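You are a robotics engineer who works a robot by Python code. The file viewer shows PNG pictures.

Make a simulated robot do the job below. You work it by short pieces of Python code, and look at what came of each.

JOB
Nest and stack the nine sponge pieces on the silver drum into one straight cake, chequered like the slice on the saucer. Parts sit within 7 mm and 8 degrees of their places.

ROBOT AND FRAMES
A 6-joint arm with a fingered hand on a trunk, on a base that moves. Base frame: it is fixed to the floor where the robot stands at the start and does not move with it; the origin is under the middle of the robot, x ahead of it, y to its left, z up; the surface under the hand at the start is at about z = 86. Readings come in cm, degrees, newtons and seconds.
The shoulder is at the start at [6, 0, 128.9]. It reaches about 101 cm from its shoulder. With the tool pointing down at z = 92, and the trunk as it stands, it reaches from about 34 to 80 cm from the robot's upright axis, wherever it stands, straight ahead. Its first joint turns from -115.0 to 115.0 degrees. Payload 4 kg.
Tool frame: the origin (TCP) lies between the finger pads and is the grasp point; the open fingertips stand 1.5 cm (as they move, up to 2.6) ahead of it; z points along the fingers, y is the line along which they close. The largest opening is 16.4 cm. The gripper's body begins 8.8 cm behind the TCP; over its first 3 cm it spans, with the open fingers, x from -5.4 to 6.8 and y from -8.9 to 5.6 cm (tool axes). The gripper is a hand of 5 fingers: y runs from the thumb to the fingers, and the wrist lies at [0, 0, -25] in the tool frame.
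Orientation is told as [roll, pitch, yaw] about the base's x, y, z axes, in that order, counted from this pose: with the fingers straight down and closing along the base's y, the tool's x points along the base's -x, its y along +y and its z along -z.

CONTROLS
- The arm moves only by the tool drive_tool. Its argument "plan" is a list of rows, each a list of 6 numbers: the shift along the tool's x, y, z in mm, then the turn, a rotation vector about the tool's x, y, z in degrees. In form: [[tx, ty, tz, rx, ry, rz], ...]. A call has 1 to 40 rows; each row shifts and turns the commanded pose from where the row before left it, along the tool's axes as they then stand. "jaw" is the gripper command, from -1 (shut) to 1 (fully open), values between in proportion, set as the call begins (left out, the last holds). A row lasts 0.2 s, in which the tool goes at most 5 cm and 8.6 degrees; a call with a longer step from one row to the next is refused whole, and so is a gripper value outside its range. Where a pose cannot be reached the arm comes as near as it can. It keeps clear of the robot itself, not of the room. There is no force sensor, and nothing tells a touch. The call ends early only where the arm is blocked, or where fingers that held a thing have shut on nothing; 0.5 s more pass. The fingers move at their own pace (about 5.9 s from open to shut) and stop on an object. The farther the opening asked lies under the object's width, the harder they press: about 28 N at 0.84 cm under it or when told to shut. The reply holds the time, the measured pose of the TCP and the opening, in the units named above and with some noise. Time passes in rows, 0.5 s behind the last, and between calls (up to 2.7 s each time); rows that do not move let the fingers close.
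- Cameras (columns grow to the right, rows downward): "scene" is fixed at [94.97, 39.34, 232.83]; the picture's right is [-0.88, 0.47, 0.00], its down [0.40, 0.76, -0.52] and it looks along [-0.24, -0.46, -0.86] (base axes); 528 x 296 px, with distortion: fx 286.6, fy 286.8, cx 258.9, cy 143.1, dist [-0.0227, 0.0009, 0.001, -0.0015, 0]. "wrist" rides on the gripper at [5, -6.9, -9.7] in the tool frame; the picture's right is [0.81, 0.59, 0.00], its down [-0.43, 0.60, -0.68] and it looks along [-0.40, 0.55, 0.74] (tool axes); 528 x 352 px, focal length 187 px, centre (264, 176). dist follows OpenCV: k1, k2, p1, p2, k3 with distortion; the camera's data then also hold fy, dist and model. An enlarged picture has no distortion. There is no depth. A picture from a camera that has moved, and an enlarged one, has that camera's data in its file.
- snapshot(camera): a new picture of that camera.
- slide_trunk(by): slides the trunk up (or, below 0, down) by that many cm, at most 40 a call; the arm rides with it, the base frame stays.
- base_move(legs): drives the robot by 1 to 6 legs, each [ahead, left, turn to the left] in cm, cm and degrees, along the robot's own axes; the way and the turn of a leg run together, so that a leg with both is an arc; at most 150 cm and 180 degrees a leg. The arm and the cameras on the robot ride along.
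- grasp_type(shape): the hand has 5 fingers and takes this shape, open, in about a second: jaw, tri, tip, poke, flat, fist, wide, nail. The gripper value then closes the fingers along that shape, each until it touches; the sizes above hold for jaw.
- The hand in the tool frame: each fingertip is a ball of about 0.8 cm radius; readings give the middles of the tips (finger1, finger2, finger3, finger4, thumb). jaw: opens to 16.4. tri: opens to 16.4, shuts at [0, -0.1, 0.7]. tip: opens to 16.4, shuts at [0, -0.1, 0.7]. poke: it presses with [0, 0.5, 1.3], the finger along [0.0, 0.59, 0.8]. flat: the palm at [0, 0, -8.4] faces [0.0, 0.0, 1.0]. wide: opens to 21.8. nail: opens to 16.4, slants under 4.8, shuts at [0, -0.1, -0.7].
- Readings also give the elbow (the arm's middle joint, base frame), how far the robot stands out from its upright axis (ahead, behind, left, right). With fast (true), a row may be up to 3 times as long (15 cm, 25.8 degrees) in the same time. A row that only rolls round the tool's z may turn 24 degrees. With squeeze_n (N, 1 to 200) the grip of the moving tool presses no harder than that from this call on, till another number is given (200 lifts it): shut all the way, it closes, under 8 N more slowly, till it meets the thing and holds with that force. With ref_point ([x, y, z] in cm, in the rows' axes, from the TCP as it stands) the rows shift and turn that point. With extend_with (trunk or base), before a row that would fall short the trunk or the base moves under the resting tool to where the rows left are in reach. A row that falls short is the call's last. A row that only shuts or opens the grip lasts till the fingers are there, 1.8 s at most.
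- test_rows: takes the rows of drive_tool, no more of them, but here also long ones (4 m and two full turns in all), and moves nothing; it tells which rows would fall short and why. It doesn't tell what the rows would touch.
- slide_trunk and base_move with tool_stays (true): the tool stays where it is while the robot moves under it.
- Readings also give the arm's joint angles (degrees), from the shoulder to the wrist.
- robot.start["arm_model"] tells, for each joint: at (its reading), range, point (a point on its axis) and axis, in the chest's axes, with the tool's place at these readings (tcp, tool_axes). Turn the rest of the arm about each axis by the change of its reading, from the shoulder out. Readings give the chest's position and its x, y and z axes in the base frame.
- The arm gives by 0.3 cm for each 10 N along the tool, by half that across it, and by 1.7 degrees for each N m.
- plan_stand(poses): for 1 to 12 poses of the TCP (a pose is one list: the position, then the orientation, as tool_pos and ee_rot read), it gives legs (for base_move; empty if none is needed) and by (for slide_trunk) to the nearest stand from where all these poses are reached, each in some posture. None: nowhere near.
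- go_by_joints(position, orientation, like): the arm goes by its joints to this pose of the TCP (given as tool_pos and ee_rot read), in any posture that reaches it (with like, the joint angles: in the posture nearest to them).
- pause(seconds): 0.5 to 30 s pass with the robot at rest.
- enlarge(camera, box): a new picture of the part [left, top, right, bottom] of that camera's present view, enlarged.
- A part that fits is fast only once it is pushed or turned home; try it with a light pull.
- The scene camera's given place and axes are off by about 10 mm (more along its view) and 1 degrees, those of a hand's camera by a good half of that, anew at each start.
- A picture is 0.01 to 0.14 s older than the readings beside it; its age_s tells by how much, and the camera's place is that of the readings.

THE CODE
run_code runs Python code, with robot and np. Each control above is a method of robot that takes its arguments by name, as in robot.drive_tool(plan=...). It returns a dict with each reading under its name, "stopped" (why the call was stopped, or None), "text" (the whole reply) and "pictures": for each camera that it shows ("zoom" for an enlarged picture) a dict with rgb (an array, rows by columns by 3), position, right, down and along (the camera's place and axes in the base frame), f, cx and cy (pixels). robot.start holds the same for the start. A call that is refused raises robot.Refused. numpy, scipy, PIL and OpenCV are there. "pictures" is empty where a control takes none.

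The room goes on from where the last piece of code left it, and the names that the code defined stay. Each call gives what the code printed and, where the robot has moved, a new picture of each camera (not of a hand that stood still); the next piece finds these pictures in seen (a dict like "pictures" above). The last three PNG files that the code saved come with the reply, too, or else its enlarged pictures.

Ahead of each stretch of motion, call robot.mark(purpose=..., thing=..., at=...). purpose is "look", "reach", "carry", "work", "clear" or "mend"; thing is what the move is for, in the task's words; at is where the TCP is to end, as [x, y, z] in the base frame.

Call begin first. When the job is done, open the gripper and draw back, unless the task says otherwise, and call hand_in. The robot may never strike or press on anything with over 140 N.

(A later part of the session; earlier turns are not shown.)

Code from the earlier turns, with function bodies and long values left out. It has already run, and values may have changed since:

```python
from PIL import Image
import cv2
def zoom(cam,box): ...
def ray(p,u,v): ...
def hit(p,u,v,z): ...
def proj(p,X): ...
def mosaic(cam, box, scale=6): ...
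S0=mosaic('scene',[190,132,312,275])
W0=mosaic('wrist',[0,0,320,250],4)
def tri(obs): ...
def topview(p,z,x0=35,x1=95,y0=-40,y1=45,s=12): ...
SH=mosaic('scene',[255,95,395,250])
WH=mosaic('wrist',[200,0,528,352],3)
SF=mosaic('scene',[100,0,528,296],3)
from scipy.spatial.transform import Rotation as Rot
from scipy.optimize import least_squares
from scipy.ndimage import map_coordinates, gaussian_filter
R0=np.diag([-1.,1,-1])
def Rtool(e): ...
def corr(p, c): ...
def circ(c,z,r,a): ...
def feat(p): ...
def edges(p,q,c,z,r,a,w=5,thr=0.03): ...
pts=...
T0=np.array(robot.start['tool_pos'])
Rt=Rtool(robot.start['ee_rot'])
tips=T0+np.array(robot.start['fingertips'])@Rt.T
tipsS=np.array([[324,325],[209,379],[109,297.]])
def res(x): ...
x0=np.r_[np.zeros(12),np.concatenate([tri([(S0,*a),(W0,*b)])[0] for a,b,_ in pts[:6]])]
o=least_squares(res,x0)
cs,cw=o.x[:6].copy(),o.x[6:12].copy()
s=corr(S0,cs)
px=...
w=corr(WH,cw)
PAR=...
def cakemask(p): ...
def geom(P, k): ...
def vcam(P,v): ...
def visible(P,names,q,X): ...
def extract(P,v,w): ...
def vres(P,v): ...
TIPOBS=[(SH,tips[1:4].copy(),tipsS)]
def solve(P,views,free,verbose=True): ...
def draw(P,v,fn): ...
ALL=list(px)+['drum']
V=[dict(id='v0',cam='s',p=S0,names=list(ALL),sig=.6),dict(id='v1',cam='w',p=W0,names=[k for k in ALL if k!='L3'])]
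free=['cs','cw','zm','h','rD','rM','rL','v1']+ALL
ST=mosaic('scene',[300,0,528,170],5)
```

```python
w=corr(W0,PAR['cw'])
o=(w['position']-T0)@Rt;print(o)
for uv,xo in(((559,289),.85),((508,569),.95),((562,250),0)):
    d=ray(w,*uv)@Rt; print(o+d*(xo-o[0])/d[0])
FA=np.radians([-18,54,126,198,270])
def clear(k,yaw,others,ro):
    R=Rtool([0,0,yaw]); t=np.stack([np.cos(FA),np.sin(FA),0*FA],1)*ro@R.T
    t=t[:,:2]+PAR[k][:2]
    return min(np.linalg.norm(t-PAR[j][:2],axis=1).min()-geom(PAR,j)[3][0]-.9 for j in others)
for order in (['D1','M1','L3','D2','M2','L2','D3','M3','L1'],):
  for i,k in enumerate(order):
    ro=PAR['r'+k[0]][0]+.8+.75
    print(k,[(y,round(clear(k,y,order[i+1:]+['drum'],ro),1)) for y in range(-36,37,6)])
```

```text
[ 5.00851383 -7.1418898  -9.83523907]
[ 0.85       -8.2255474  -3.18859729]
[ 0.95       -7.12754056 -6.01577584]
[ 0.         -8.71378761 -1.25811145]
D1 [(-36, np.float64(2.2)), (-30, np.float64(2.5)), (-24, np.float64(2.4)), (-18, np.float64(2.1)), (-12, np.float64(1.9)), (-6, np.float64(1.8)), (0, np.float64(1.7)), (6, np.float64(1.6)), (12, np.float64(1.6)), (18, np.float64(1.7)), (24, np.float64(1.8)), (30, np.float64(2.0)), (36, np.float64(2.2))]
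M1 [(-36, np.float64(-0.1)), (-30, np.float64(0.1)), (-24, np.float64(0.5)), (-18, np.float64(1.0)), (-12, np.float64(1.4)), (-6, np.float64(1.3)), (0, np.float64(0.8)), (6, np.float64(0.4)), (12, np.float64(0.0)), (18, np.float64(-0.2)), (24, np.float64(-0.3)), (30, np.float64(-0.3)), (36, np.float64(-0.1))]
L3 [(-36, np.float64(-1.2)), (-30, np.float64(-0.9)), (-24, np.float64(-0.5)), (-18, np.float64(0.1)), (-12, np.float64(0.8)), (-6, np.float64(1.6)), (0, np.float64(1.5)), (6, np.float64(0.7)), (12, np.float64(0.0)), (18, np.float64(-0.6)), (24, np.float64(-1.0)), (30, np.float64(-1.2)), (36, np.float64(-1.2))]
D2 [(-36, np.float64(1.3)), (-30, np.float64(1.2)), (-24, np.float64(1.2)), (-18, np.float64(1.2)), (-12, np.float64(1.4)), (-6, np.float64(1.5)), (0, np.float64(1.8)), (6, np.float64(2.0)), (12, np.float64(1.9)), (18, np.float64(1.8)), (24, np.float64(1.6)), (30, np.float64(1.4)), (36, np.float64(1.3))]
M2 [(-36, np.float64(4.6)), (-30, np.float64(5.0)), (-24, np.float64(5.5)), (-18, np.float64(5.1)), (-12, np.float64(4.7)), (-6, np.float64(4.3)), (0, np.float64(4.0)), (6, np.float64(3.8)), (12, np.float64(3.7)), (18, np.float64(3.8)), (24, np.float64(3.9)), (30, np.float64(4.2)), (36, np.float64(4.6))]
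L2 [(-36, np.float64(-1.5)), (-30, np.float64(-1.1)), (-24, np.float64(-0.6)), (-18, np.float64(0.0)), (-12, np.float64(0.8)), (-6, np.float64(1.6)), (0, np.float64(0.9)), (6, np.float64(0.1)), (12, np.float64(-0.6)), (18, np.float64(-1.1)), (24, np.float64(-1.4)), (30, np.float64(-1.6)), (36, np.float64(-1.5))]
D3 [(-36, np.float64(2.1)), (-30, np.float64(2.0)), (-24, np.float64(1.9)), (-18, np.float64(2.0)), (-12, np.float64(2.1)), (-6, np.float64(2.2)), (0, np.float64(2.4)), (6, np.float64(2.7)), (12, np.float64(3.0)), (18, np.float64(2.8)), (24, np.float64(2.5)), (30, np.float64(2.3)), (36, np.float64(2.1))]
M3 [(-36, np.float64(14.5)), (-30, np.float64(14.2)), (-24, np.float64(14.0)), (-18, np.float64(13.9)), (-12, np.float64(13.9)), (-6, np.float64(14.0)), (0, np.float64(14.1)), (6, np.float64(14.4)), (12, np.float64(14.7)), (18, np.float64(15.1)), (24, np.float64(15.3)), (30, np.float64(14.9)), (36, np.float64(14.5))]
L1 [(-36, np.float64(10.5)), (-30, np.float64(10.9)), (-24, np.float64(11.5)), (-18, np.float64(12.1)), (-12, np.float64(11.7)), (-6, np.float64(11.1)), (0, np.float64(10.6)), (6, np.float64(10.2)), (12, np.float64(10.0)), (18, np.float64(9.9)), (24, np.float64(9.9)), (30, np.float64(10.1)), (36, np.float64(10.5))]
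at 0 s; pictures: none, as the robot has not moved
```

```python
def wview(scale=3,box=(0,0,528,352)): return mosaic('wrist',list(box),scale)
def addview(p,names,cam='w',**kw):
    v=dict(id='v%d'%len(V),cam=cam,p=p,names=list(names),**kw);V.append(v)
    if cam=='w': PAR[v['id']]=np.zeros(6)
    return v
robot.mark(purpose='reach',thing='dark sponge disc for the bottom layer',at=[60.5,-25.7,90.2])
r=robot.slide_trunk(by=-7);print(r['text'])
addview(wview(3,(0,0,352,352)),ALL)
r=robot.base_move(legs=[[15,-15,0]]);print(r['text']);ST_=r
addview(wview(),ALL)
draw(PAR,V[2],'a.png');draw(PAR,V[3],'b.png')
```

```text
time_s: 1.4
tool_pos: [47.93, -19.53, 108.73]
ee_rot: [0.1, 0.0, 0.0]
finger_gap: 16.42
shape: jaw
fingertips: [[8.45, -2.8, 0.7], [5.3, 7.32, 0.72], [-5.31, 7.32, 0.77], [-8.5, -2.85, 0.72], [-0.02, -9.02, 0.77]]
joint angles: [24.9, 13.2, 0.0, 114.3, -0.1, 52.5, -114.9]
elbow: [16.54, -5.12, 155.27]
trunk travel left (down, up): [-74.7, 24.3]
robot x, y, heading: [-0.07, 0.09, 0.2]
stands out: [57.7, 30.8, 30.8, 30.8]
chest position: [0.12, 0.11, 121.86]
chest axes: [[1.0, 0.0, -0.001], [0.0, 1.0, -0.0002], [0.001, 0.0002, 1.0]]
time_s: 5.1
tool_pos: [61.79, -33.12, 108.64]
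ee_rot: [0.1, 0.1, 0.1]
finger_gap: 16.42
shape: jaw
fingertips: [[8.45, -2.8, 0.7], [5.3, 7.32, 0.72], [-5.31, 7.32, 0.77], [-8.5, -2.85, 0.72], [-0.02, -9.02, 0.77]]
joint angles: [25.0, 13.2, 0.0, 114.4, 0.0, 52.5, -114.9]
elbow: [30.45, -18.5, 155.26]
trunk travel left (down, up): [-74.7, 24.3]
robot x, y, heading: [13.78, -13.39, 0.3]
stands out: [57.8, 31.6, 30.8, 30.8]
chest position: [13.84, -13.63, 121.76]
chest axes: [[1.0, 0.0013, -0.0016], [-0.0013, 1.0, 0.0004], [0.0016, -0.0004, 1.0]]
stopped in leg 1: the robot was blocked; the commanded pose is now the measured one
at 5 s; pictures: scene, wrist, a.png, b.png
```

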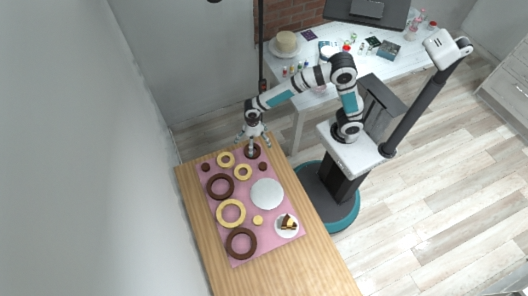

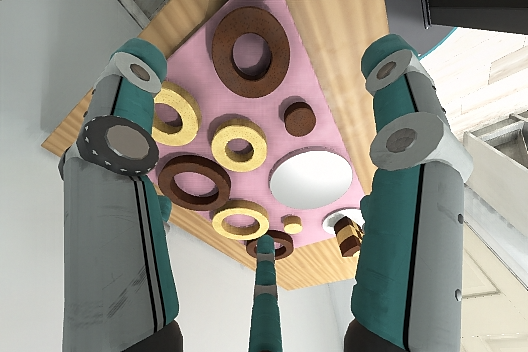

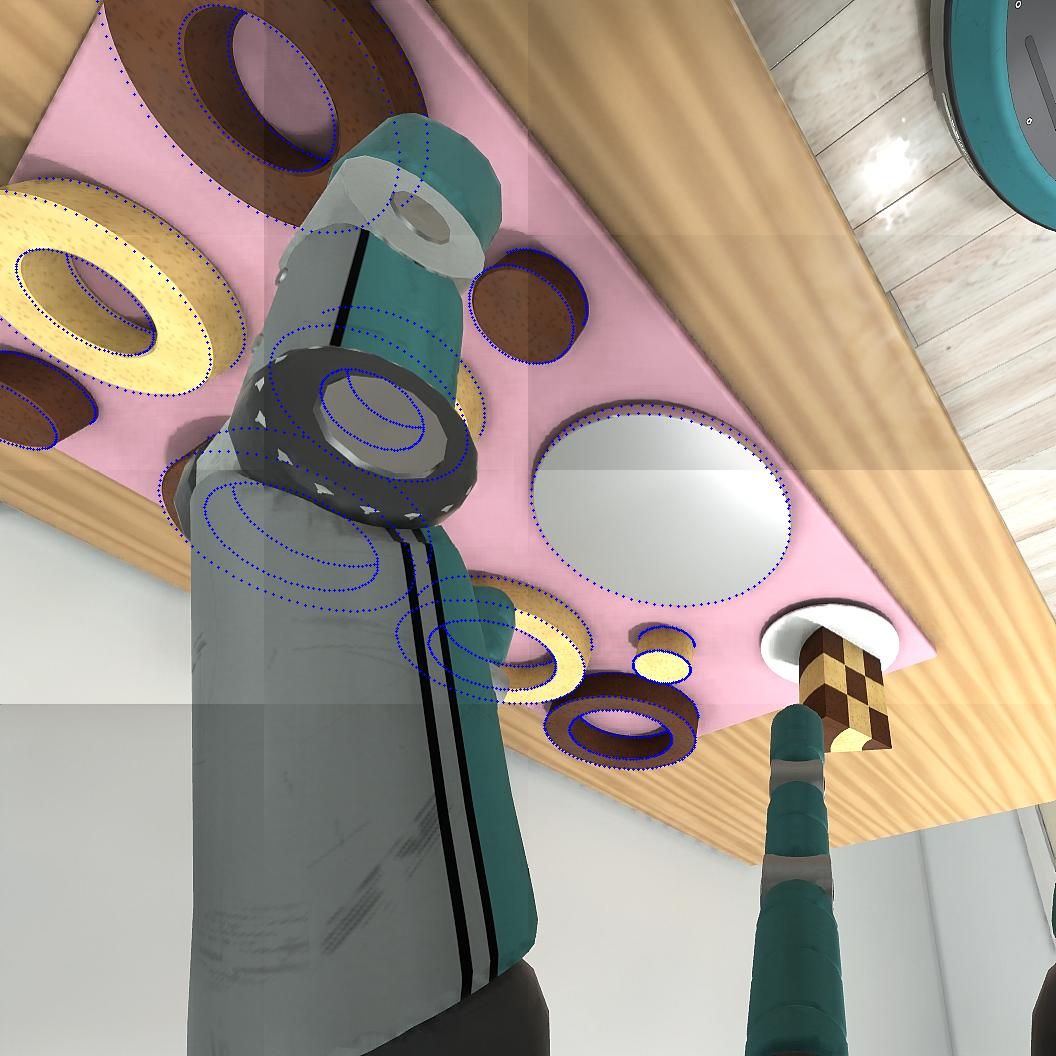

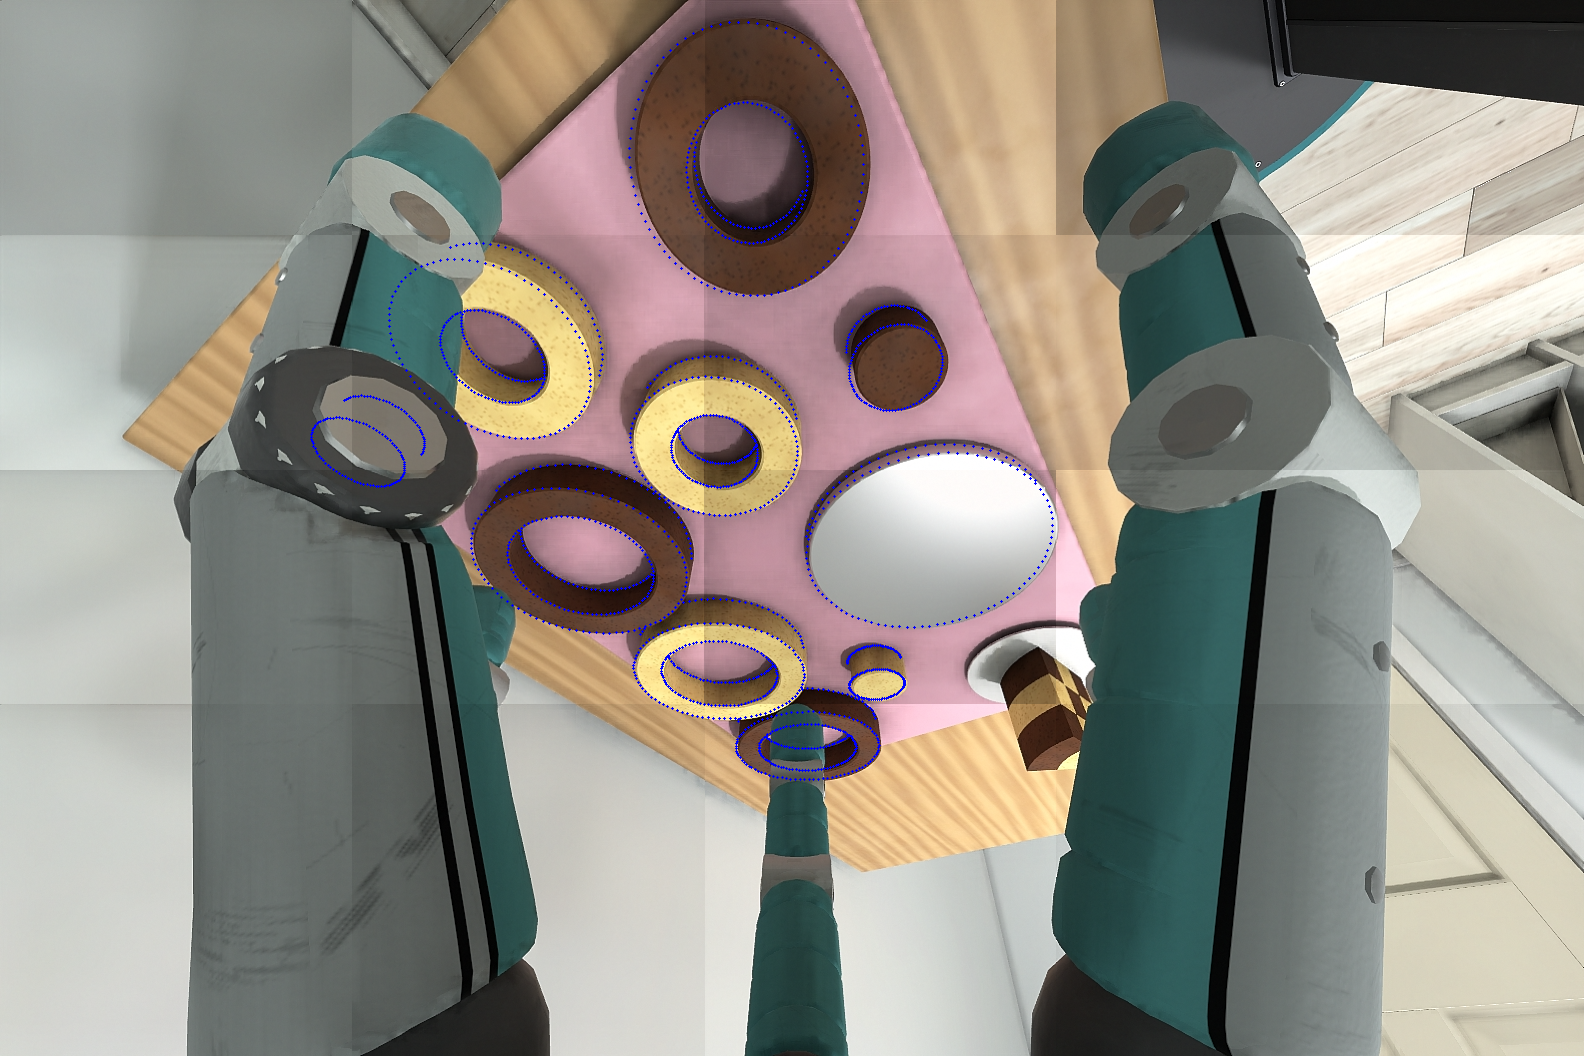

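```python
import inspect
def solve(P,views,free,verbose=True):
    sz=[len(P[k]) for k in free]
    def un(x):
        Q=dict(P);i=0
        for k,n in zip(free,sz): Q[k]=x[i:i+n].copy();i+=n
        return Q
    def f(x):
        Q=un(x); r=np.concatenate([vres(Q,v) for v in views])
        r=np.sign(r)*np.sqrt(np.log1p(r*r))*0.6
        pr=[Q['cs']/[1,1,1.5,1,1,1],Q['cw']/.5]
        for v in views:
            if v['id'] in Q: pr.append(Q[v['id']]/[.08,.08,.08,.07,.07,.07])
        for p,X,uv in TIPOBS: pr.append((proj(corr(p,Q['cs']),X)-uv).ravel()/4)
        for g in EXTRA: pr.append(g(Q))
        return np.concatenate([r]+pr)
    o=least_squares(f,np.concatenate([P[k] for k in free]),max_nfev=15)
    P.update(un(o.x))
    sd=un(np.sqrt(np.diag(np.linalg.pinv(o.jac.T@o.jac))))
    if verbose:
        print('cost',round(o.cost,1),len(o.fun))
        for k in free: print(k,P[k].round(2),'+-',sd[k].round(2))
EXTRA=[]
S1=mosaic('scene',[190,132,312,275])
vs=dict(id='tmp',cam='s',p=S1,names=list(ALL),sig=.6);Q=dict(PAR)
for w_ in(5,3): extract(Q,vs,w_);solve(Q,[vs],ALL[:-1],False)
print({k:(Q[k]-PAR[k]).round(2).tolist() for k in ALL[:-1]})
free=['cs','cw','zm','h','rD','rM','rL','v1','v2','v3']+ALL
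for it,ww in enumerate([8,5,3]):
    for v in V[2:]: extract(PAR,v,ww)
    solve(PAR,V,free,it==2)
def rowsto(p0,R0_,poses):
    rows=[];p=np.array(p0,float);R=R0_
    for q,Rn in poses:
        rows.append(list(R.T@(np.array(q)-p)*10)+list(np.degrees(Rot.from_matrix(R.T@Rn).as_rotvec())));p=np.array(q,float);R=Rn
    return [[float(round(a,3)) for a in r] for r in rows]
Ry=Rtool([0,0,-6])
print(robot.test_rows(plan=rowsto(ST_['tool_pos'],Rtool(ST_['ee_rot']),[([*PAR['D3'],97],Ry),([*PAR['D3'],89.5],Ry),([*PAR['L1'],99],Ry),([*PAR['L1'],89.5],Ry),([*PAR['D1'],99],Ry),([*PAR['D1'],89.5],Ry)]))['text'])
```

```text
{'D1': [0.01, -0.01], 'D2': [0.0, -0.0], 'D3': [0.01, -0.0], 'M1': [0.0, 0.0], 'M2': [-0.01, -0.01], 'M3': [-0.0, 0.01], 'L1': [-0.0, -0.0], 'L2': [0.0, 0.0], 'L3': [0.0, -0.0]}
cost 174.6 4981
cs [-0.65 -1.04  1.3   0.2  -0.43 -0.16] +- [0.37 0.26 0.72 0.08 0.14 0.2 ]
cw [-0.06  0.09 -0.13  0.22 -0.41  0.07] +- [0.19 0.46 0.22 0.05 0.16 0.18]
zm [88.42] +- [0.45]
h [2.5] +- [0.02]
rD [2.45] +- [0.01]
rM [4.93 2.57] +- [0.02 0.01]
rL [7.42 5.04] +- [0.03 0.02]
v1 [ 0.04 -0.    0.01 -0.01  0.03  0.09] +- [0.06 0.06 0.05 0.05 0.05 0.05]
v2 [-0.01  0.04 -0.1  -0.    0.01 -0.03] +- [0.06 0.05 0.05 0.05 0.05 0.05]
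v3 [-0.03 -0.04  0.09  0.01 -0.05 -0.06] +- [0.07 0.06 0.06 0.05 0.05 0.05]
D1 [ 60.45 -25.6 ] +- [0.23 0.25]
D2 [76.75  0.16] +- [0.25 0.27]
D3 [ 88.81 -39.79] +- [0.28 0.31]
M1 [ 71.75 -27.3 ] +- [0.24 0.26]
M2 [ 61.21 -37.07] +- [0.24 0.27]
M3 [ 77.12 -38.61] +- [0.26 0.29]
L1 [88.74  6.33] +- [0.28 0.3 ]
L2 [87.12 -9.31] +- [0.27 0.28]
L3 [ 86.1  -25.37] +- [0.26 0.29]
drum [ 65.9  -10.75  89.42   8.82] +- [0.23 0.25 0.45 0.04]
every row is in reach
fingertips at the last pose, as now bent (base frame): [[51.6, -27.5, 88.9], [55.8, -17.8, 88.9], [66.3, -18.9, 88.9], [68.5, -29.3, 88.9], [59.4, -34.5, 88.9]]
at 5 s; pictures: scene, wrist, 110_zoom.png, 111_zoom.png, 112_zoom.png
```

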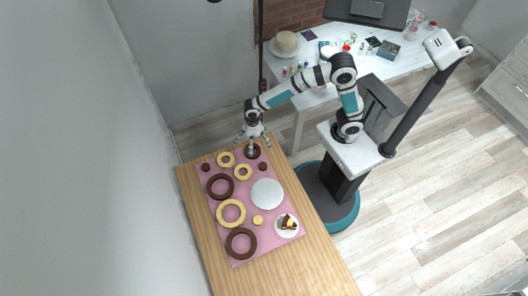

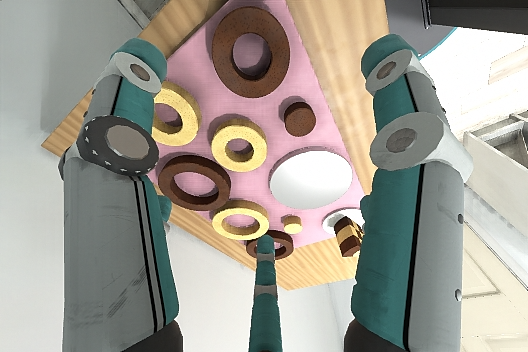

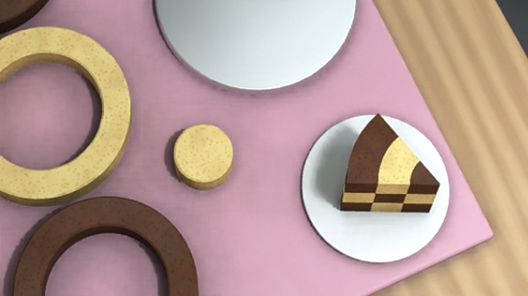

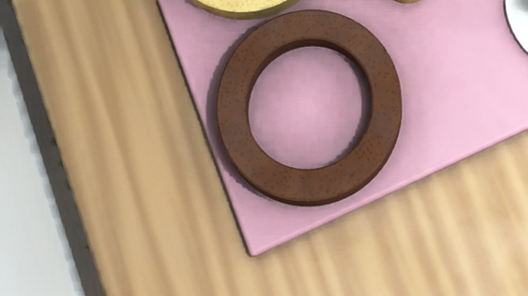

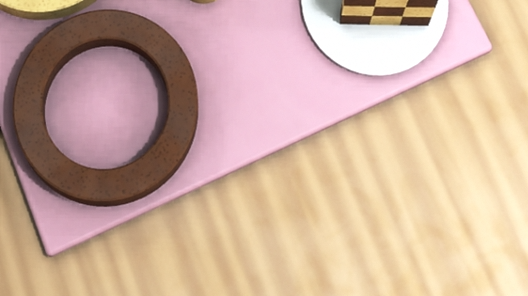

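```python
HV=[(V[3]['p'],ST_)]   # hand views with readings
SV=[(mosaic('scene',[215,115,303,164.3]),ST_)]
CMD=[np.array(ST_['tool_pos']),Rtool(ST_['ee_rot'])]
def jaw(gap): return float(np.clip(gap/16.4*2-1,-1,1))
def path(way,yaw=None,step=3.0,nmin=1,blend=3.0,ease=True):
    P=[CMD[0]]+[np.array(w,float) for w in way]
    pts=[P[0]]
    for i in range(1,len(P)-1):
        a,b,c=P[i-1],P[i],P[i+1]
        la,lc=np.linalg.norm(a-b),np.linalg.norm(c-b)
        a2=b+(a-b)/la*min(blend,la*.5);c2=b+(c-b)/lc*min(blend,lc*.5)
        for t in np.linspace(0,1,12): pts.append((1-t)**2*a2+2*t*(1-t)*b+t*t*c2)
    pts.append(P[-1]);pts=np.array(pts)
    s=np.r_[0,np.cumsum(np.linalg.norm(np.diff(pts,axis=0),axis=1))]
    R1=CMD[1] if yaw is None else Rtool([0,0,yaw])
    rv=Rot.from_matrix(CMD[1].T@R1).as_rotvec()
    k=1.5 if ease else 1
    n=int(max(nmin,np.ceil(k*s[-1]/step),np.ceil(k*np.degrees(np.linalg.norm(rv))/8)))
    t=np.arange(1,n+1)/n
    if ease: t=3*t*t-2*t**3
    return [(np.array([np.interp(u*s[-1],s,pts[:,i]) for i in range(3)]),CMD[1]@Rot.from_rotvec(rv*u).as_matrix()) for u in t]
def show(r): print('t',r['time_s'],'pos',r['tool_pos'],'rot',r['ee_rot'],'gap',r['finger_gap'],'cmd',CMD[0].round(2),'chest',r['chest position'],'stopped',r['stopped'])
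def go(way,yaw=None,step=3.5,nmin=1,blend=3.0,ease=True,**kw):
    global ST_
    ps=path(way,yaw,step,nmin,blend,ease)
    r=robot.drive_tool(plan=rowsto(CMD[0],CMD[1],ps),**kw);ST_=r
    CMD[0],CMD[1]=ps[-1]
    show(r)
    if r['stopped'] or 'short' in r['text']: print(r['text']); raise RuntimeError('stopped')
    return r
robot.mark(purpose='reach',thing='dark sponge disc for the bottom layer',at=[60.45,-25.6,90.3])
r=go([[*PAR['D1'],99],[*PAR['D1'],94.5]],yaw=-10,nmin=14,blend=6,jaw=jaw(7.2))
print(r['text'])
v=addview(wview(),ALL);HV.append((v['p'],r));SV.append((mosaic('scene',[220,135,308,184.3]),r))
draw(PAR,v,'a.png');Image.fromarray(SV[0][0]['rgb']).resize((1056,592)).save('b.png');Image.fromarray(SV[1][0]['rgb']).resize((1056,592)).save('c.png')
```

```text
t 9.0 pos [60.24, -25.4, 94.63] rot [-0.1, 0.3, -10.1] gap 7.21 cmd [ 60.45 -25.6   94.5 ] chest [13.88, -13.61, 121.91] stopped None
time_s: 9.0
tool_pos: [60.24, -25.4, 94.63]
ee_rot: [-0.1, 0.3, -10.1]
finger_gap: 7.21
shape: jaw
fingertips: [[4.1, -1.33, 0.75], [2.66, 3.58, 0.52], [-2.64, 3.58, 0.55], [-4.15, -1.38, 0.69], [0.12, -4.39, 0.67]]
joint angles: [16.4, 24.4, 0.0, 124.7, -0.2, 31.0, -96.1]
elbow: [37.11, -18.82, 152.22]
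joints allow a turn about the tool's z of: [270.0, -70.0]
trunk travel left (down, up): [-74.7, 24.3]
robot x, y, heading: [13.81, -13.43, 0.3]
stands out: [54.1, 31.6, 30.8, 30.8]
chest position: [13.88, -13.61, 121.91]
chest axes: [[1.0, 0.0013, -0.0011], [-0.0013, 1.0, -0.0004], [0.0011, 0.0004, 1.0]]
at 9 s; pictures: scene, wrist, a.png, b.png, c.png
```

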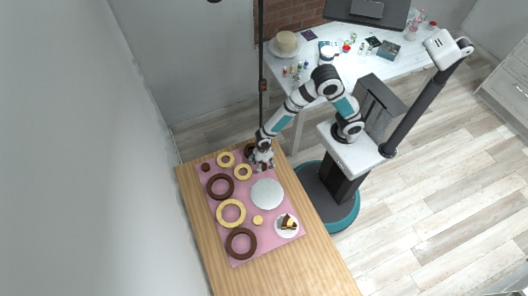

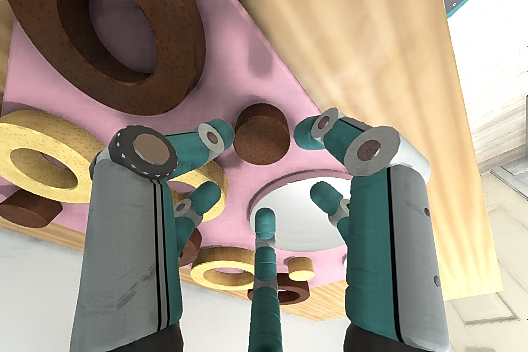

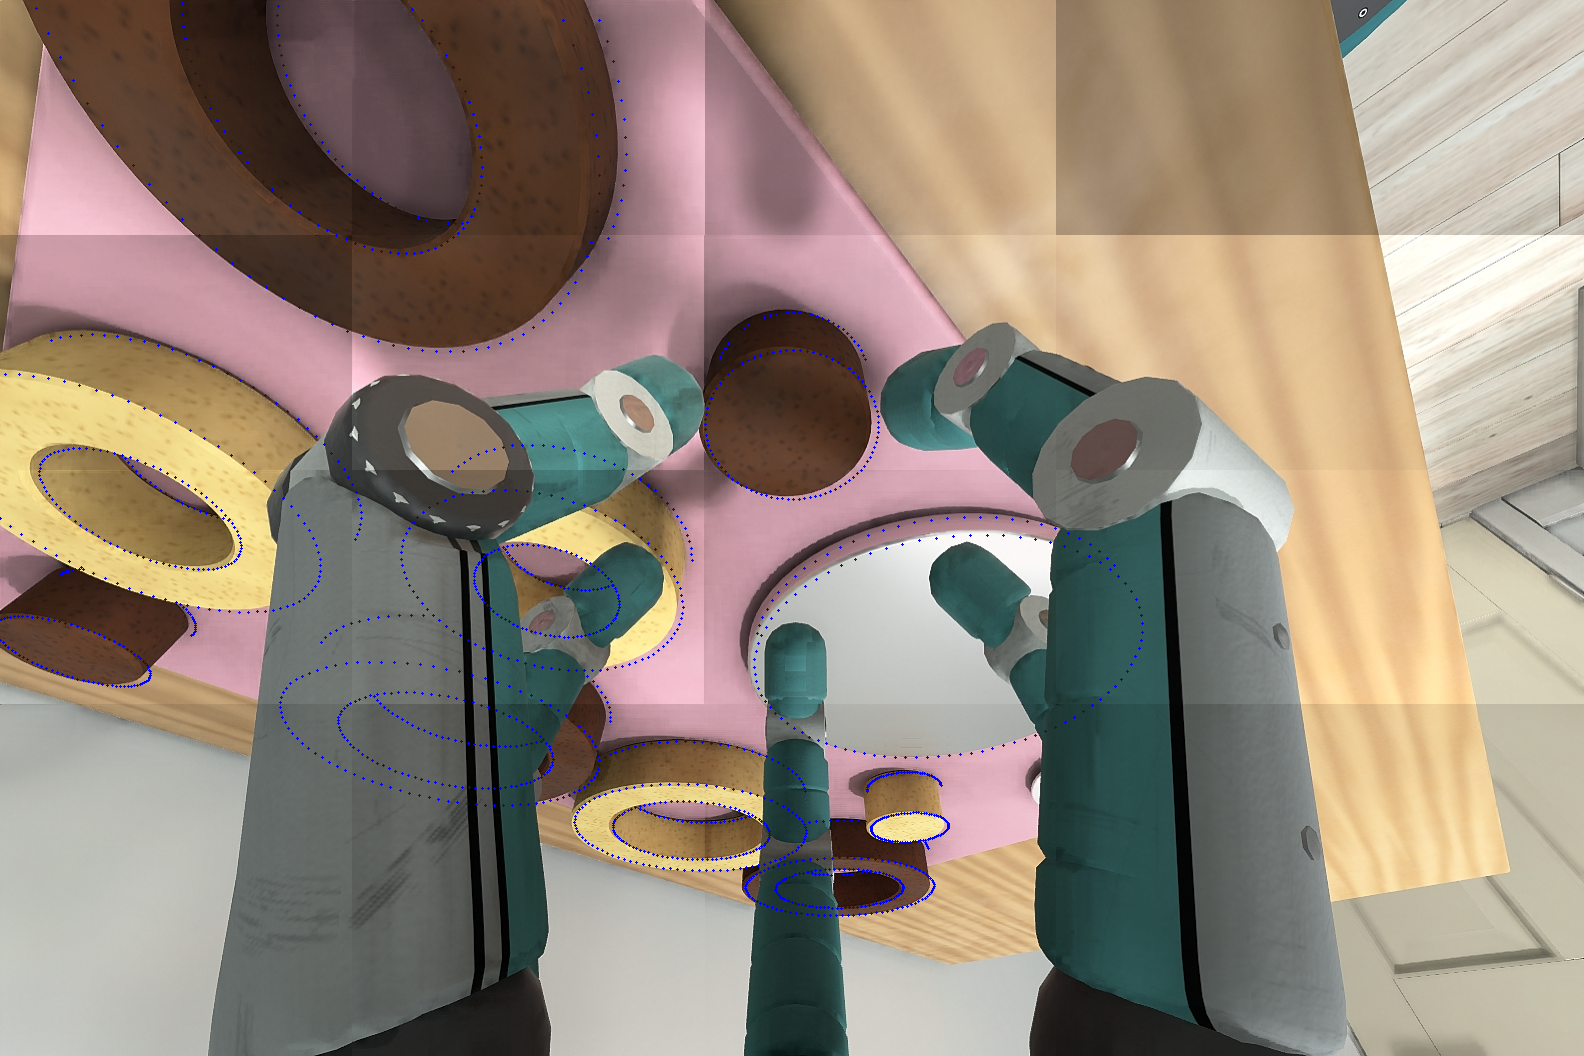

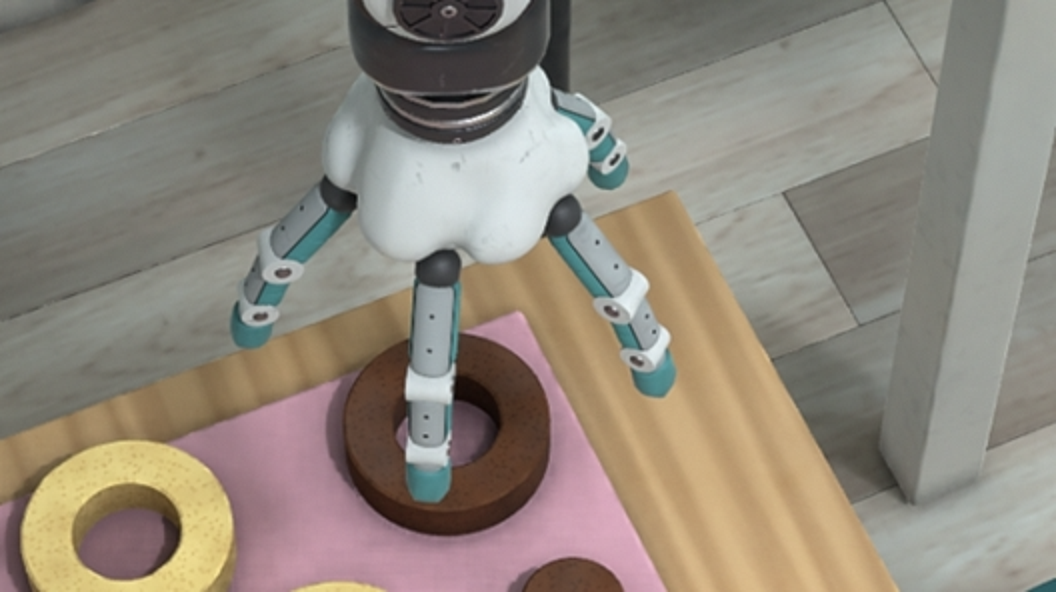

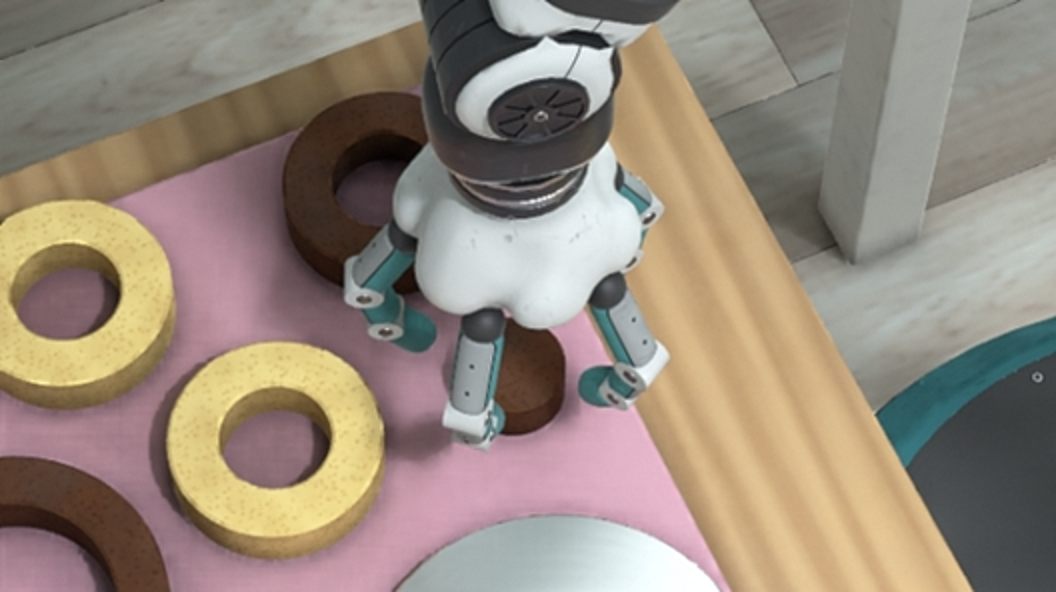

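```python
def tipsW(r): return np.array(r['tool_pos'])+np.array(r['fingertips'])@Rtool(r['ee_rot']).T
CAMT=np.array([5,-6.9,-9.7])
A0=np.stack([W0['right'],W0['down'],W0['along']],1)
print(Rt.T@A0,(W0['position']-T0)@Rt)
for p,r in HV:
    R=Rtool(r['ee_rot']);print((R.T@np.stack([p['right'],p['down'],p['along']],1)).round(4),(p['position']-r['tool_pos'])@R)
def drawballs(p,r,c,fn,box=None,rad=.8,s=1):
    q=corr(p,c);im=p['rgb'].copy()
    for X in tipsW(r):
        d=X-q['position'];d/=np.linalg.norm(d);a=np.cross(d,[1,0,0]);a/=np.linalg.norm(a);b=np.cross(d,a)
        for t in np.linspace(0,6.28,40):
            u=proj(q,X+rad*(a*np.cos(t)+b*np.sin(t)));cv2.circle(im,(int(round(u[0])),int(round(u[1]))),0,(255,0,0),-1)
    I=Image.fromarray(im)
    if box: I=I.crop(box)
    I.resize((int(I.width*s),int(I.height*s))).save(fn)
drawballs(*HV[1],PAR['cw'],'a.png',(520,300,1080,760),s=2)
drawballs(*SV[0],PAR['cs'],'b.png',s=2);drawballs(*SV[1],PAR['cs'],'c.png',s=2)
```

```text
[[ 0.8094     -0.4325     -0.3973    ]
 [ 0.58719911  0.59727981  0.54621373]
 [ 0.00102486 -0.67545858  0.73745445]] [ 4.99       -6.92309465 -9.69209784]
[[ 0.809  -0.4342 -0.3961]
 [ 0.5878  0.5951  0.548 ]
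 [-0.0022 -0.6762  0.7367]] [ 4.97913189 -6.89428539 -9.78337236]
[[ 0.8077 -0.4317 -0.4016]
 [ 0.5897  0.594   0.5473]
 [ 0.0022 -0.6787  0.7345]] [ 5.08362012 -7.11961786 -9.75110497]
at 9 s; pictures: a.png, b.png, c.png
```

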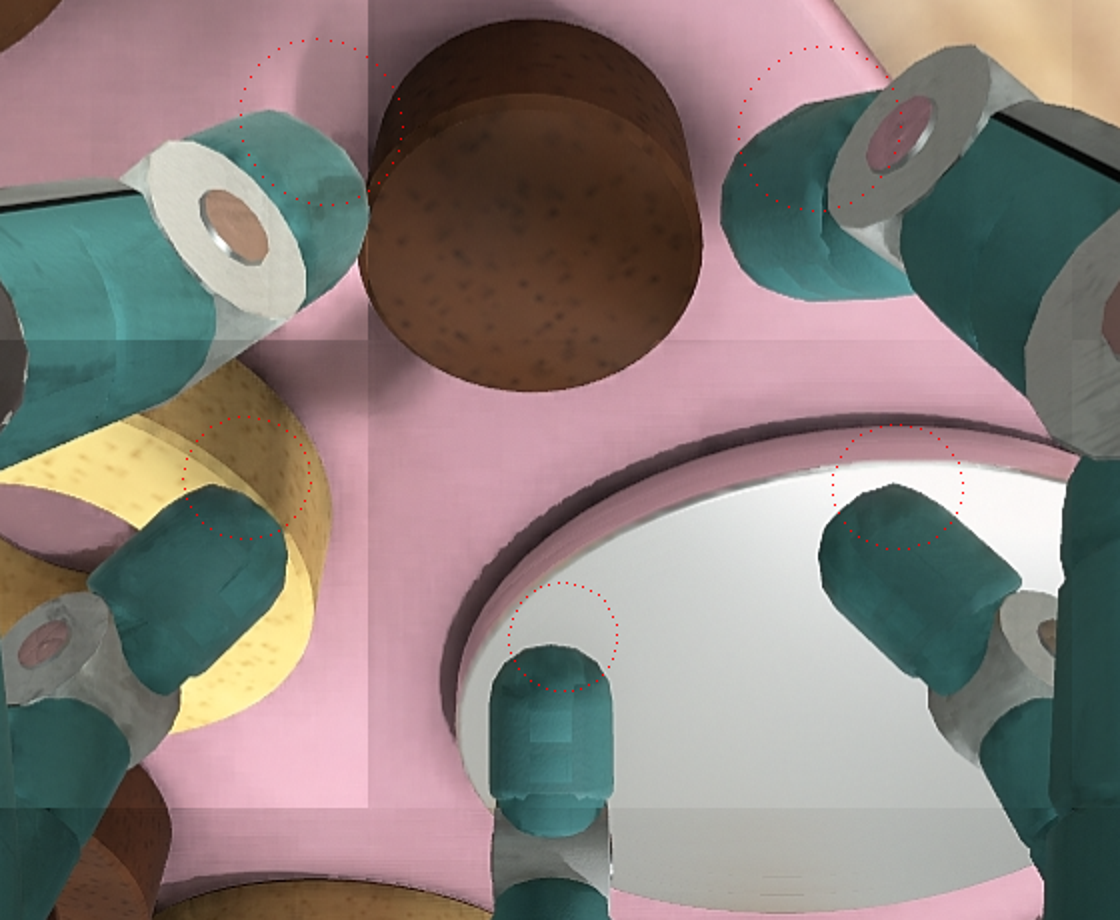

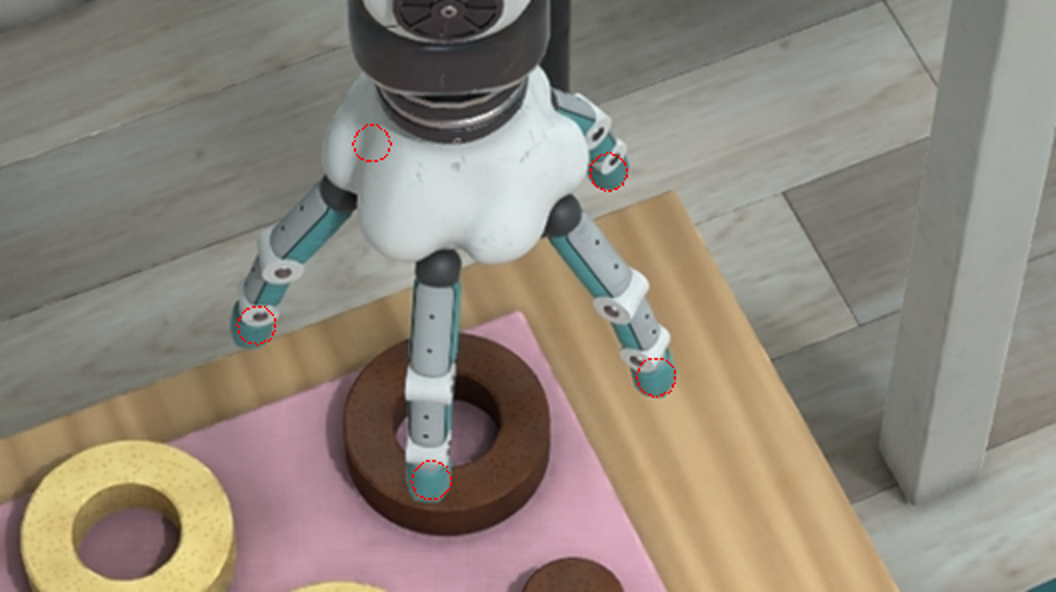

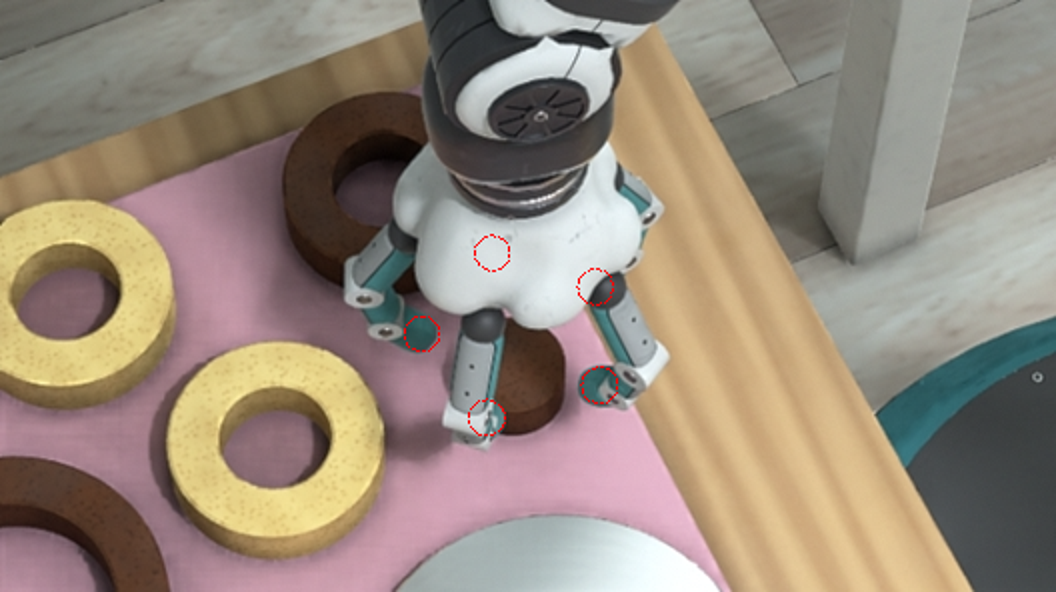

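```python
ct,st=np.cos(np.radians(42.55)),np.sin(np.radians(42.55))
u_=np.array([-np.sin(np.radians(36)),np.cos(np.radians(36)),0]);rt=np.array([np.cos(np.radians(36)),np.sin(np.radians(36)),0])
AL=u_*st+np.array([0,0,ct]);DN=np.cross(AL,rt);AT=np.stack([rt,DN,AL],1);print(AT)
CAMT=np.array([5.0,-6.9,-9.7])
def toolcam(p): 
    q=dict(p);q['position']=CAMT;q['right'],q['down'],q['along']=AT.T;return q
def tipedges(p,cen,rad,ang,half=80):
    h=cv2.cvtColor(p['rgb'],cv2.COLOR_RGB2HSV).astype(int);m=((h[...,0]>70)&(h[...,0]<105)&(h[...,1]>50)).astype(np.float32)
    out=[]
    for a in np.radians(np.arange(ang-half,ang+half+1,10)):
        s=np.arange(rad*1.5,rad*.6,-.25);P=np.array(cen)+np.outer(s,[np.cos(a),-np.sin(a)])
        g=map_coordinates(m,[P[:,1],P[:,0]],order=1)>.5
        if g.any() and not g[0]: out.append(P[g.argmax()])
    return np.array(out)
TE=[]
for (p,r),L in zip(HV,[[(0,(1160,178),75,120,55),(2,(797,730),26,90,80),(4,(425,188),75,60,55)],
                       [(0,(927,401),46,170,70),(1,(965,576),34,135,80),(2,(796,652),30,90,80),(3,(629,576),34,45,80),(4,(658,399),44,35,70)]]):
    for i,c,rad,ang,hf in L: TE.append((toolcam(p),np.array(r['fingertips'][i]),tipedges(p,c,rad,ang,hf)))
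def tipres(cw,rad):
    out=[]
    for p,X,e in TE:
        q=corr(p,cw);d=ray(q,e[:,0],e[:,1]);d/=np.linalg.norm(d,axis=1)[:,None]
        out.append(np.linalg.norm(np.cross(d,X-q['position']),axis=1)-rad)
    return out
o=least_squares(lambda x:np.r_[np.concatenate(tipres(x[:6],x[6]))/.1,(x[3:6]-PAR['cw'][3:])/.3],np.r_[0,-.8,0,PAR['cw'][3:],.8]);print(o.x.round(2),[a.round(2) for a in tipres(o.x[:6],o.x[6])])
def toolfromcam(p):
    A=np.stack([p['right'],p['down'],p['along']],1);R=A@AT.T
    return p['position']-R@CAMT,Rot.from_matrix(R@R0).as_euler('xyz',degrees=True)
print(toolfromcam(HV[1][0]),toolfromcam(HV[1][1]['pictures']['wrist']) if HV[1][1]['pictures'] else None,toolfromcam(seen['wrist']))
```

```text
[[ 0.80901699 -0.43301404 -0.39747999]
 [ 0.58778525  0.5959927   0.54708427]
 [ 0.         -0.67623335  0.73668749]]
[ 0.08 -0.97  0.26  0.1  -0.47  0.49  0.83] [array([ 0.08,  0.08,  0.05, -0.01, -0.03, -0.06, -0.07, -0.07, -0.08,
       -0.07, -0.08, -0.08]), array([ 0.03,  0.02,  0.  , -0.01, -0.07, -0.08, -0.07, -0.05, -0.06,
       -0.04, -0.09, -0.09, -0.06, -0.03, -0.01, -0.01,  0.02]), array([ 0.07,  0.04,  0.04,  0.01, -0.  , -0.02, -0.04, -0.04, -0.05,
       -0.02, -0.01, -0.02]), array([ 0.07,  0.03,  0.01, -0.01, -0.01, -0.01, -0.01, -0.01, -0.04,
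       -0.04, -0.04, -0.05, -0.03, -0.01, -0.  ]), array([0.05, 0.04, 0.06, 0.06, 0.04, 0.04, 0.05, 0.03, 0.04, 0.04, 0.07,
       0.05, 0.06, 0.07, 0.05, 0.05, 0.05]), array([0.06, 0.11, 0.1 , 0.09, 0.09, 0.07, 0.08, 0.06, 0.07, 0.04, 0.04,
       0.06, 0.04, 0.07, 0.05, 0.05, 0.01]), array([ 0.05,  0.03,  0.01,  0.01, -0.01, -0.  ,  0.01, -0.02, -0.03,
       -0.04, -0.02, -0.02, -0.01,  0.01,  0.  , -0.01,  0.  ]), array([-0.03, -0.05, -0.05, -0.06, -0.08, -0.08, -0.09, -0.08, -0.09,
       -0.09, -0.07, -0.05, -0.01,  0.01,  0.02])]
(array([ 60.1724844 , -25.60761747,  94.7097577 ]), array([ -0.01673982,   0.08165367, -10.23071583])) None (array([ 60.1724844 , -25.60761747,  94.7097577 ]), array([ -0.01673982,   0.08165367, -10.23071583]))
at 9 s; pictures: none, as the robot has not moved
```

```python
EXTRA[:]=[lambda Q: np.concatenate(tipres(Q['cw'],.83))/.25]
TIPOBS+= [(SV[0][0],tipsW(SV[0][1])[:4],np.array([[608,170],[654,376],[428,480],[251,326]])/2-.25),(SV[1][0],tipsW(SV[1][1])[[1,3]],np.array([[598,386],[418,332]])/2-.25)]
d=np.array([0.08,-.97,.26])-PAR['cw'][:3];dw=A0@d;print(dw)
PAR['cw'][:3]+=d;PAR['zm']+=dw[2];PAR['drum'][:3]+=dw
for k in ALL[:-1]: PAR[k]+=dw[:2]
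PAR['cs'][:3]+=np.stack([S0['right'],S0['down'],S0['along']])@dw
VS=np.array([.1,.1,.1,.13,.13,.13])
def solve(P,views,free,verbose=True):
    sz=[len(P[k]) for k in free]
    def un(x):
        Q=dict(P);i=0
        for k,n in zip(free,sz): Q[k]=x[i:i+n].copy();i+=n
        return Q
    def f(x):
        Q=un(x); r=np.concatenate([vres(Q,v) for v in views])
        r=np.sign(r)*np.sqrt(np.log1p(r*r))*0.6
        pr=[(x-x0)/5]
        for v in views:
            if v['id'] in Q: pr.append(Q[v['id']]/VS)
        if 'cs' in free or 'cw' in free:
            pr+=[Q['cs']/[1,1,1.5,1,1,1],Q['cw']/.6]
            for p,X,uv in TIPOBS: pr.append((proj(corr(p,Q['cs']),X)-uv).ravel()/3)
            for g in EXTRA: pr.append(g(Q))
        return np.concatenate([r]+pr)
    x0=np.concatenate([P[k] for k in free])
    o=least_squares(f,x0,max_nfev=15)
    P.update(un(o.x))
    sd=un(np.sqrt(np.diag(np.linalg.pinv(o.jac.T@o.jac))))
    if verbose:
        print('cost',round(o.cost,1),len(o.fun))
        for k in free: print(k,P[k].round(2),'+-',sd[k].round(2))
for ww in(12,7,4): extract(PAR,V[4],ww);solve(PAR,[V[4]],['v4'],False)
free=['cs','cw','zm','h','rD','rM','rL','v1','v2','v3','v4']+ALL
for it,ww in enumerate([4,3]):
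    for v in V[1:]: extract(PAR,v,ww)
    solve(PAR,V,free,it==1)
draw(PAR,V[4],'a.png')
def toolof(v):
    q=vcam(PAR,v);t=corr(toolcam(v['p']),PAR['cw'])
    A=np.stack([q['right'],q['down'],q['along']],1);B=np.stack([t['right'],t['down'],t['along']],1);R=A@B.T
    return q['position']-R@t['position'],R
def eul(R): return Rot.from_matrix(R@R0).as_euler('xyz',degrees=True).round(2)
T,R=toolof(V[4]);print(T,eul(R),CMD[0])
```

```text
[-0.41870112 -0.34029461 -1.0044949 ]
cost 226.1 6091
cs [-0.83 -1.08  2.08  0.18 -0.3   0.02] +- [0.3  0.21 0.49 0.08 0.12 0.16]
cw [ 0.09 -0.93  0.21  0.23 -0.51  0.23] +- [0.05 0.04 0.07 0.07 0.14 0.14]
zm [87.39] +- [0.11]
h [2.51] +- [0.01]
rD [2.46] +- [0.01]
rM [4.94 2.57] +- [0.02 0.01]
rL [7.44 5.05] +- [0.03 0.02]
v1 [ 0.02  0.02 -0.   -0.01 -0.    0.11] +- [0.06 0.06 0.06 0.07 0.07 0.07]
v2 [-0.03  0.05 -0.1  -0.   -0.02 -0.02] +- [0.05 0.06 0.05 0.07 0.07 0.07]
v3 [-0.07 -0.1   0.05  0.   -0.09 -0.06] +- [0.06 0.06 0.06 0.07 0.07 0.07]
v4 [ 0.03  0.03  0.02  0.01  0.08 -0.07] +- [0.05 0.06 0.06 0.07 0.07 0.07]
D1 [ 60.07 -26.01] +- [0.06 0.06]
D2 [76.51 -0.26] +- [0.13 0.12]
D3 [ 88.44 -40.34] +- [0.14 0.13]
M1 [ 71.39 -27.76] +- [0.08 0.08]
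M2 [ 60.79 -37.51] +- [0.07 0.07]
M3 [ 76.73 -39.12] +- [0.1 0.1]
L1 [88.55  5.88] +- [0.17 0.16]
L2 [86.87 -9.79] +- [0.14 0.13]
L3 [ 85.78 -25.88] +- [0.12 0.11]
drum [ 65.59 -11.15  88.42   8.84] +- [0.08 0.08 0.11 0.03]
[ 60.16716317 -25.54895619  94.71364168] [ -0.02   0.1  -10.12] [ 60.44542891 -25.60273142  94.5       ]
at 9 s; pictures: a.png
```

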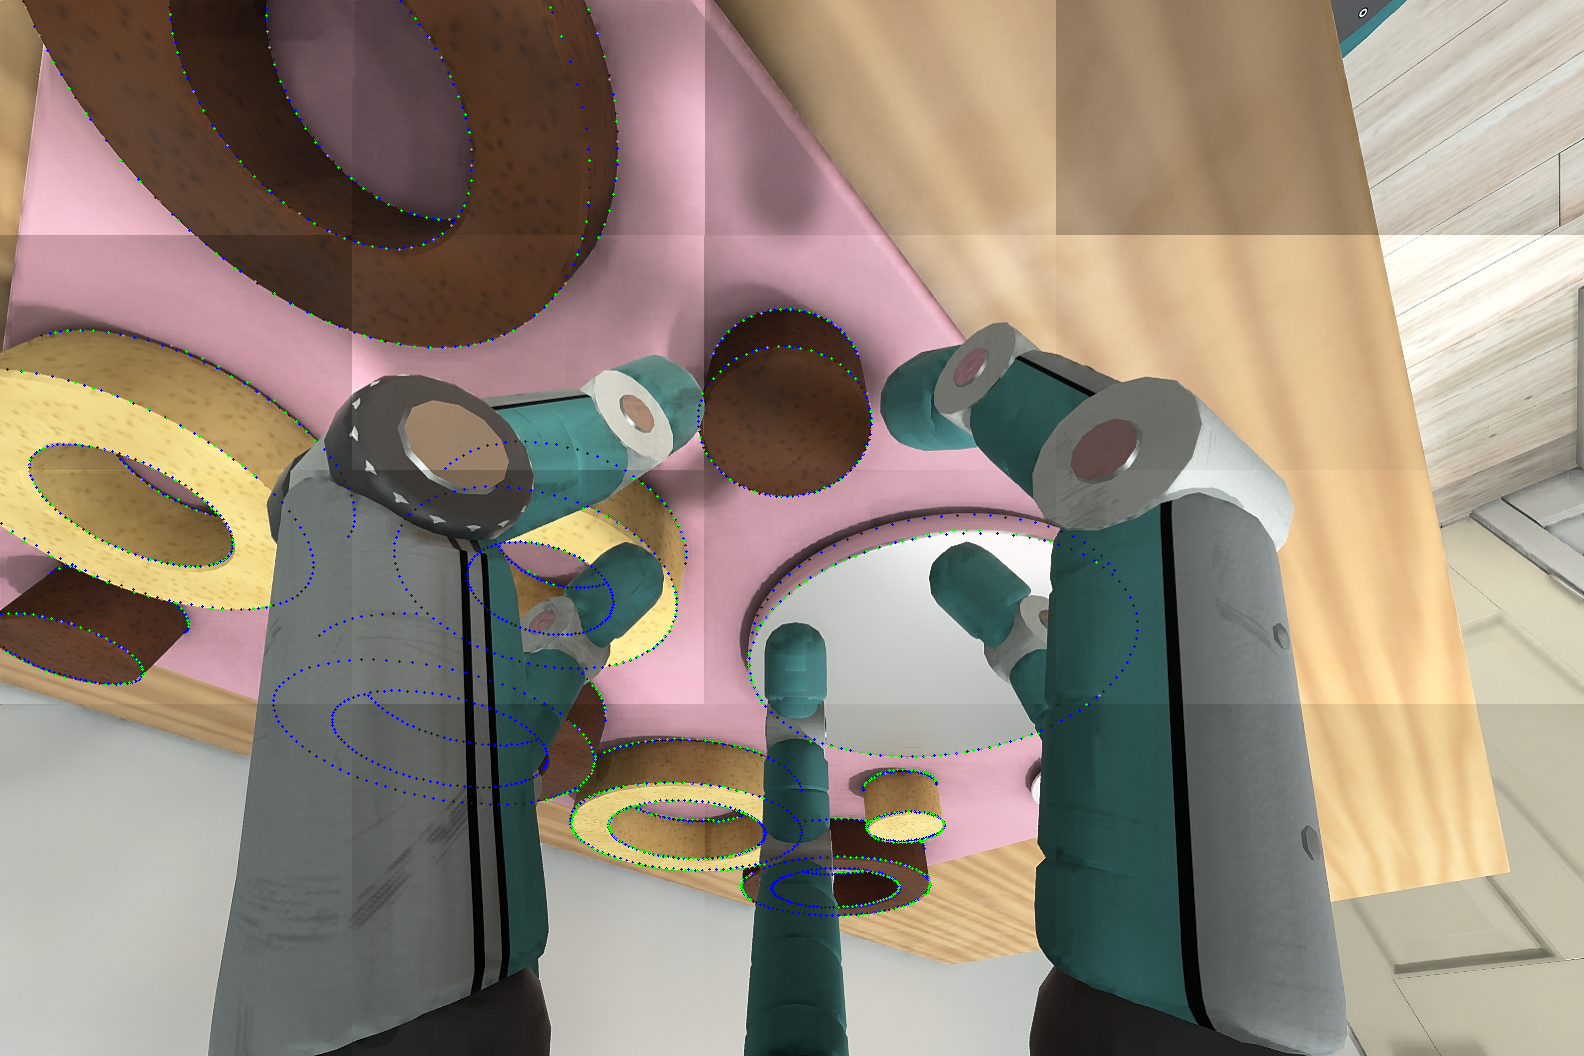

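```python
OFF=T-CMD[0]
def hold(n=1,**kw):
    global ST_
    r=robot.drive_tool(plan=[[0]*6]*n,**kw);ST_=r;show(r);print(r['fingertips']);return r
tgt=np.array([*PAR['D1'],PAR['zm'][0]+2.05])
r=go([tgt-OFF],nmin=5,jaw=jaw(6.4))
r=hold(1,jaw=-1,squeeze_n=6);print(r['text'])
Pg=wview();Image.fromarray(Pg['rgb']).save('a.png');print(toolfromcam(Pg))
```

```text
t 10.2 pos [60.02, -26.03, 89.36] rot [-0.1, 0.4, -10.1] gap 6.37 cmd [ 60.35 -26.07  89.23] chest [13.92, -13.63, 121.91] stopped None
t 11.7 pos [60.04, -26.03, 89.4] rot [-0.1, 0.3, -10.1] gap 4.62 cmd [ 60.35 -26.07  89.23] chest [13.91, -13.62, 121.91] stopped None
[[2.87, -0.89, 0.67], [1.79, 2.36, 0.59], [-1.78, 2.46, 0.65], [-2.91, -0.84, 0.65], [0.0, -3.05, 0.65]]
time_s: 11.7
tool_pos: [60.04, -26.03, 89.4]
ee_rot: [-0.1, 0.3, -10.1]
finger_gap: 4.62
shape: jaw
fingertips: [[2.87, -0.89, 0.67], [1.79, 2.36, 0.59], [-1.78, 2.46, 0.65], [-2.91, -0.84, 0.65], [0.0, -3.05, 0.65]]
joint angles: [17.2, 32.0, 0.0, 123.7, -0.2, 24.4, -96.8]
elbow: [40.76, -19.96, 149.63]
joints allow a turn about the tool's z of: [270.0, -70.0]
trunk travel left (down, up): [-74.7, 24.3]
robot x, y, heading: [13.81, -13.43, 0.3]
stands out: [53.1, 31.6, 30.8, 30.8]
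chest position: [13.91, -13.62, 121.91]
chest axes: [[1.0, 0.0013, -0.0014], [-0.0013, 1.0, -0.0003], [0.0014, 0.0003, 1.0]]
(array([ 60.10978806, -26.13580132,  89.34607926]), array([  0.03988701,   0.09877741, -10.12107322]))
at 12 s; pictures: scene, wrist, a.png
```

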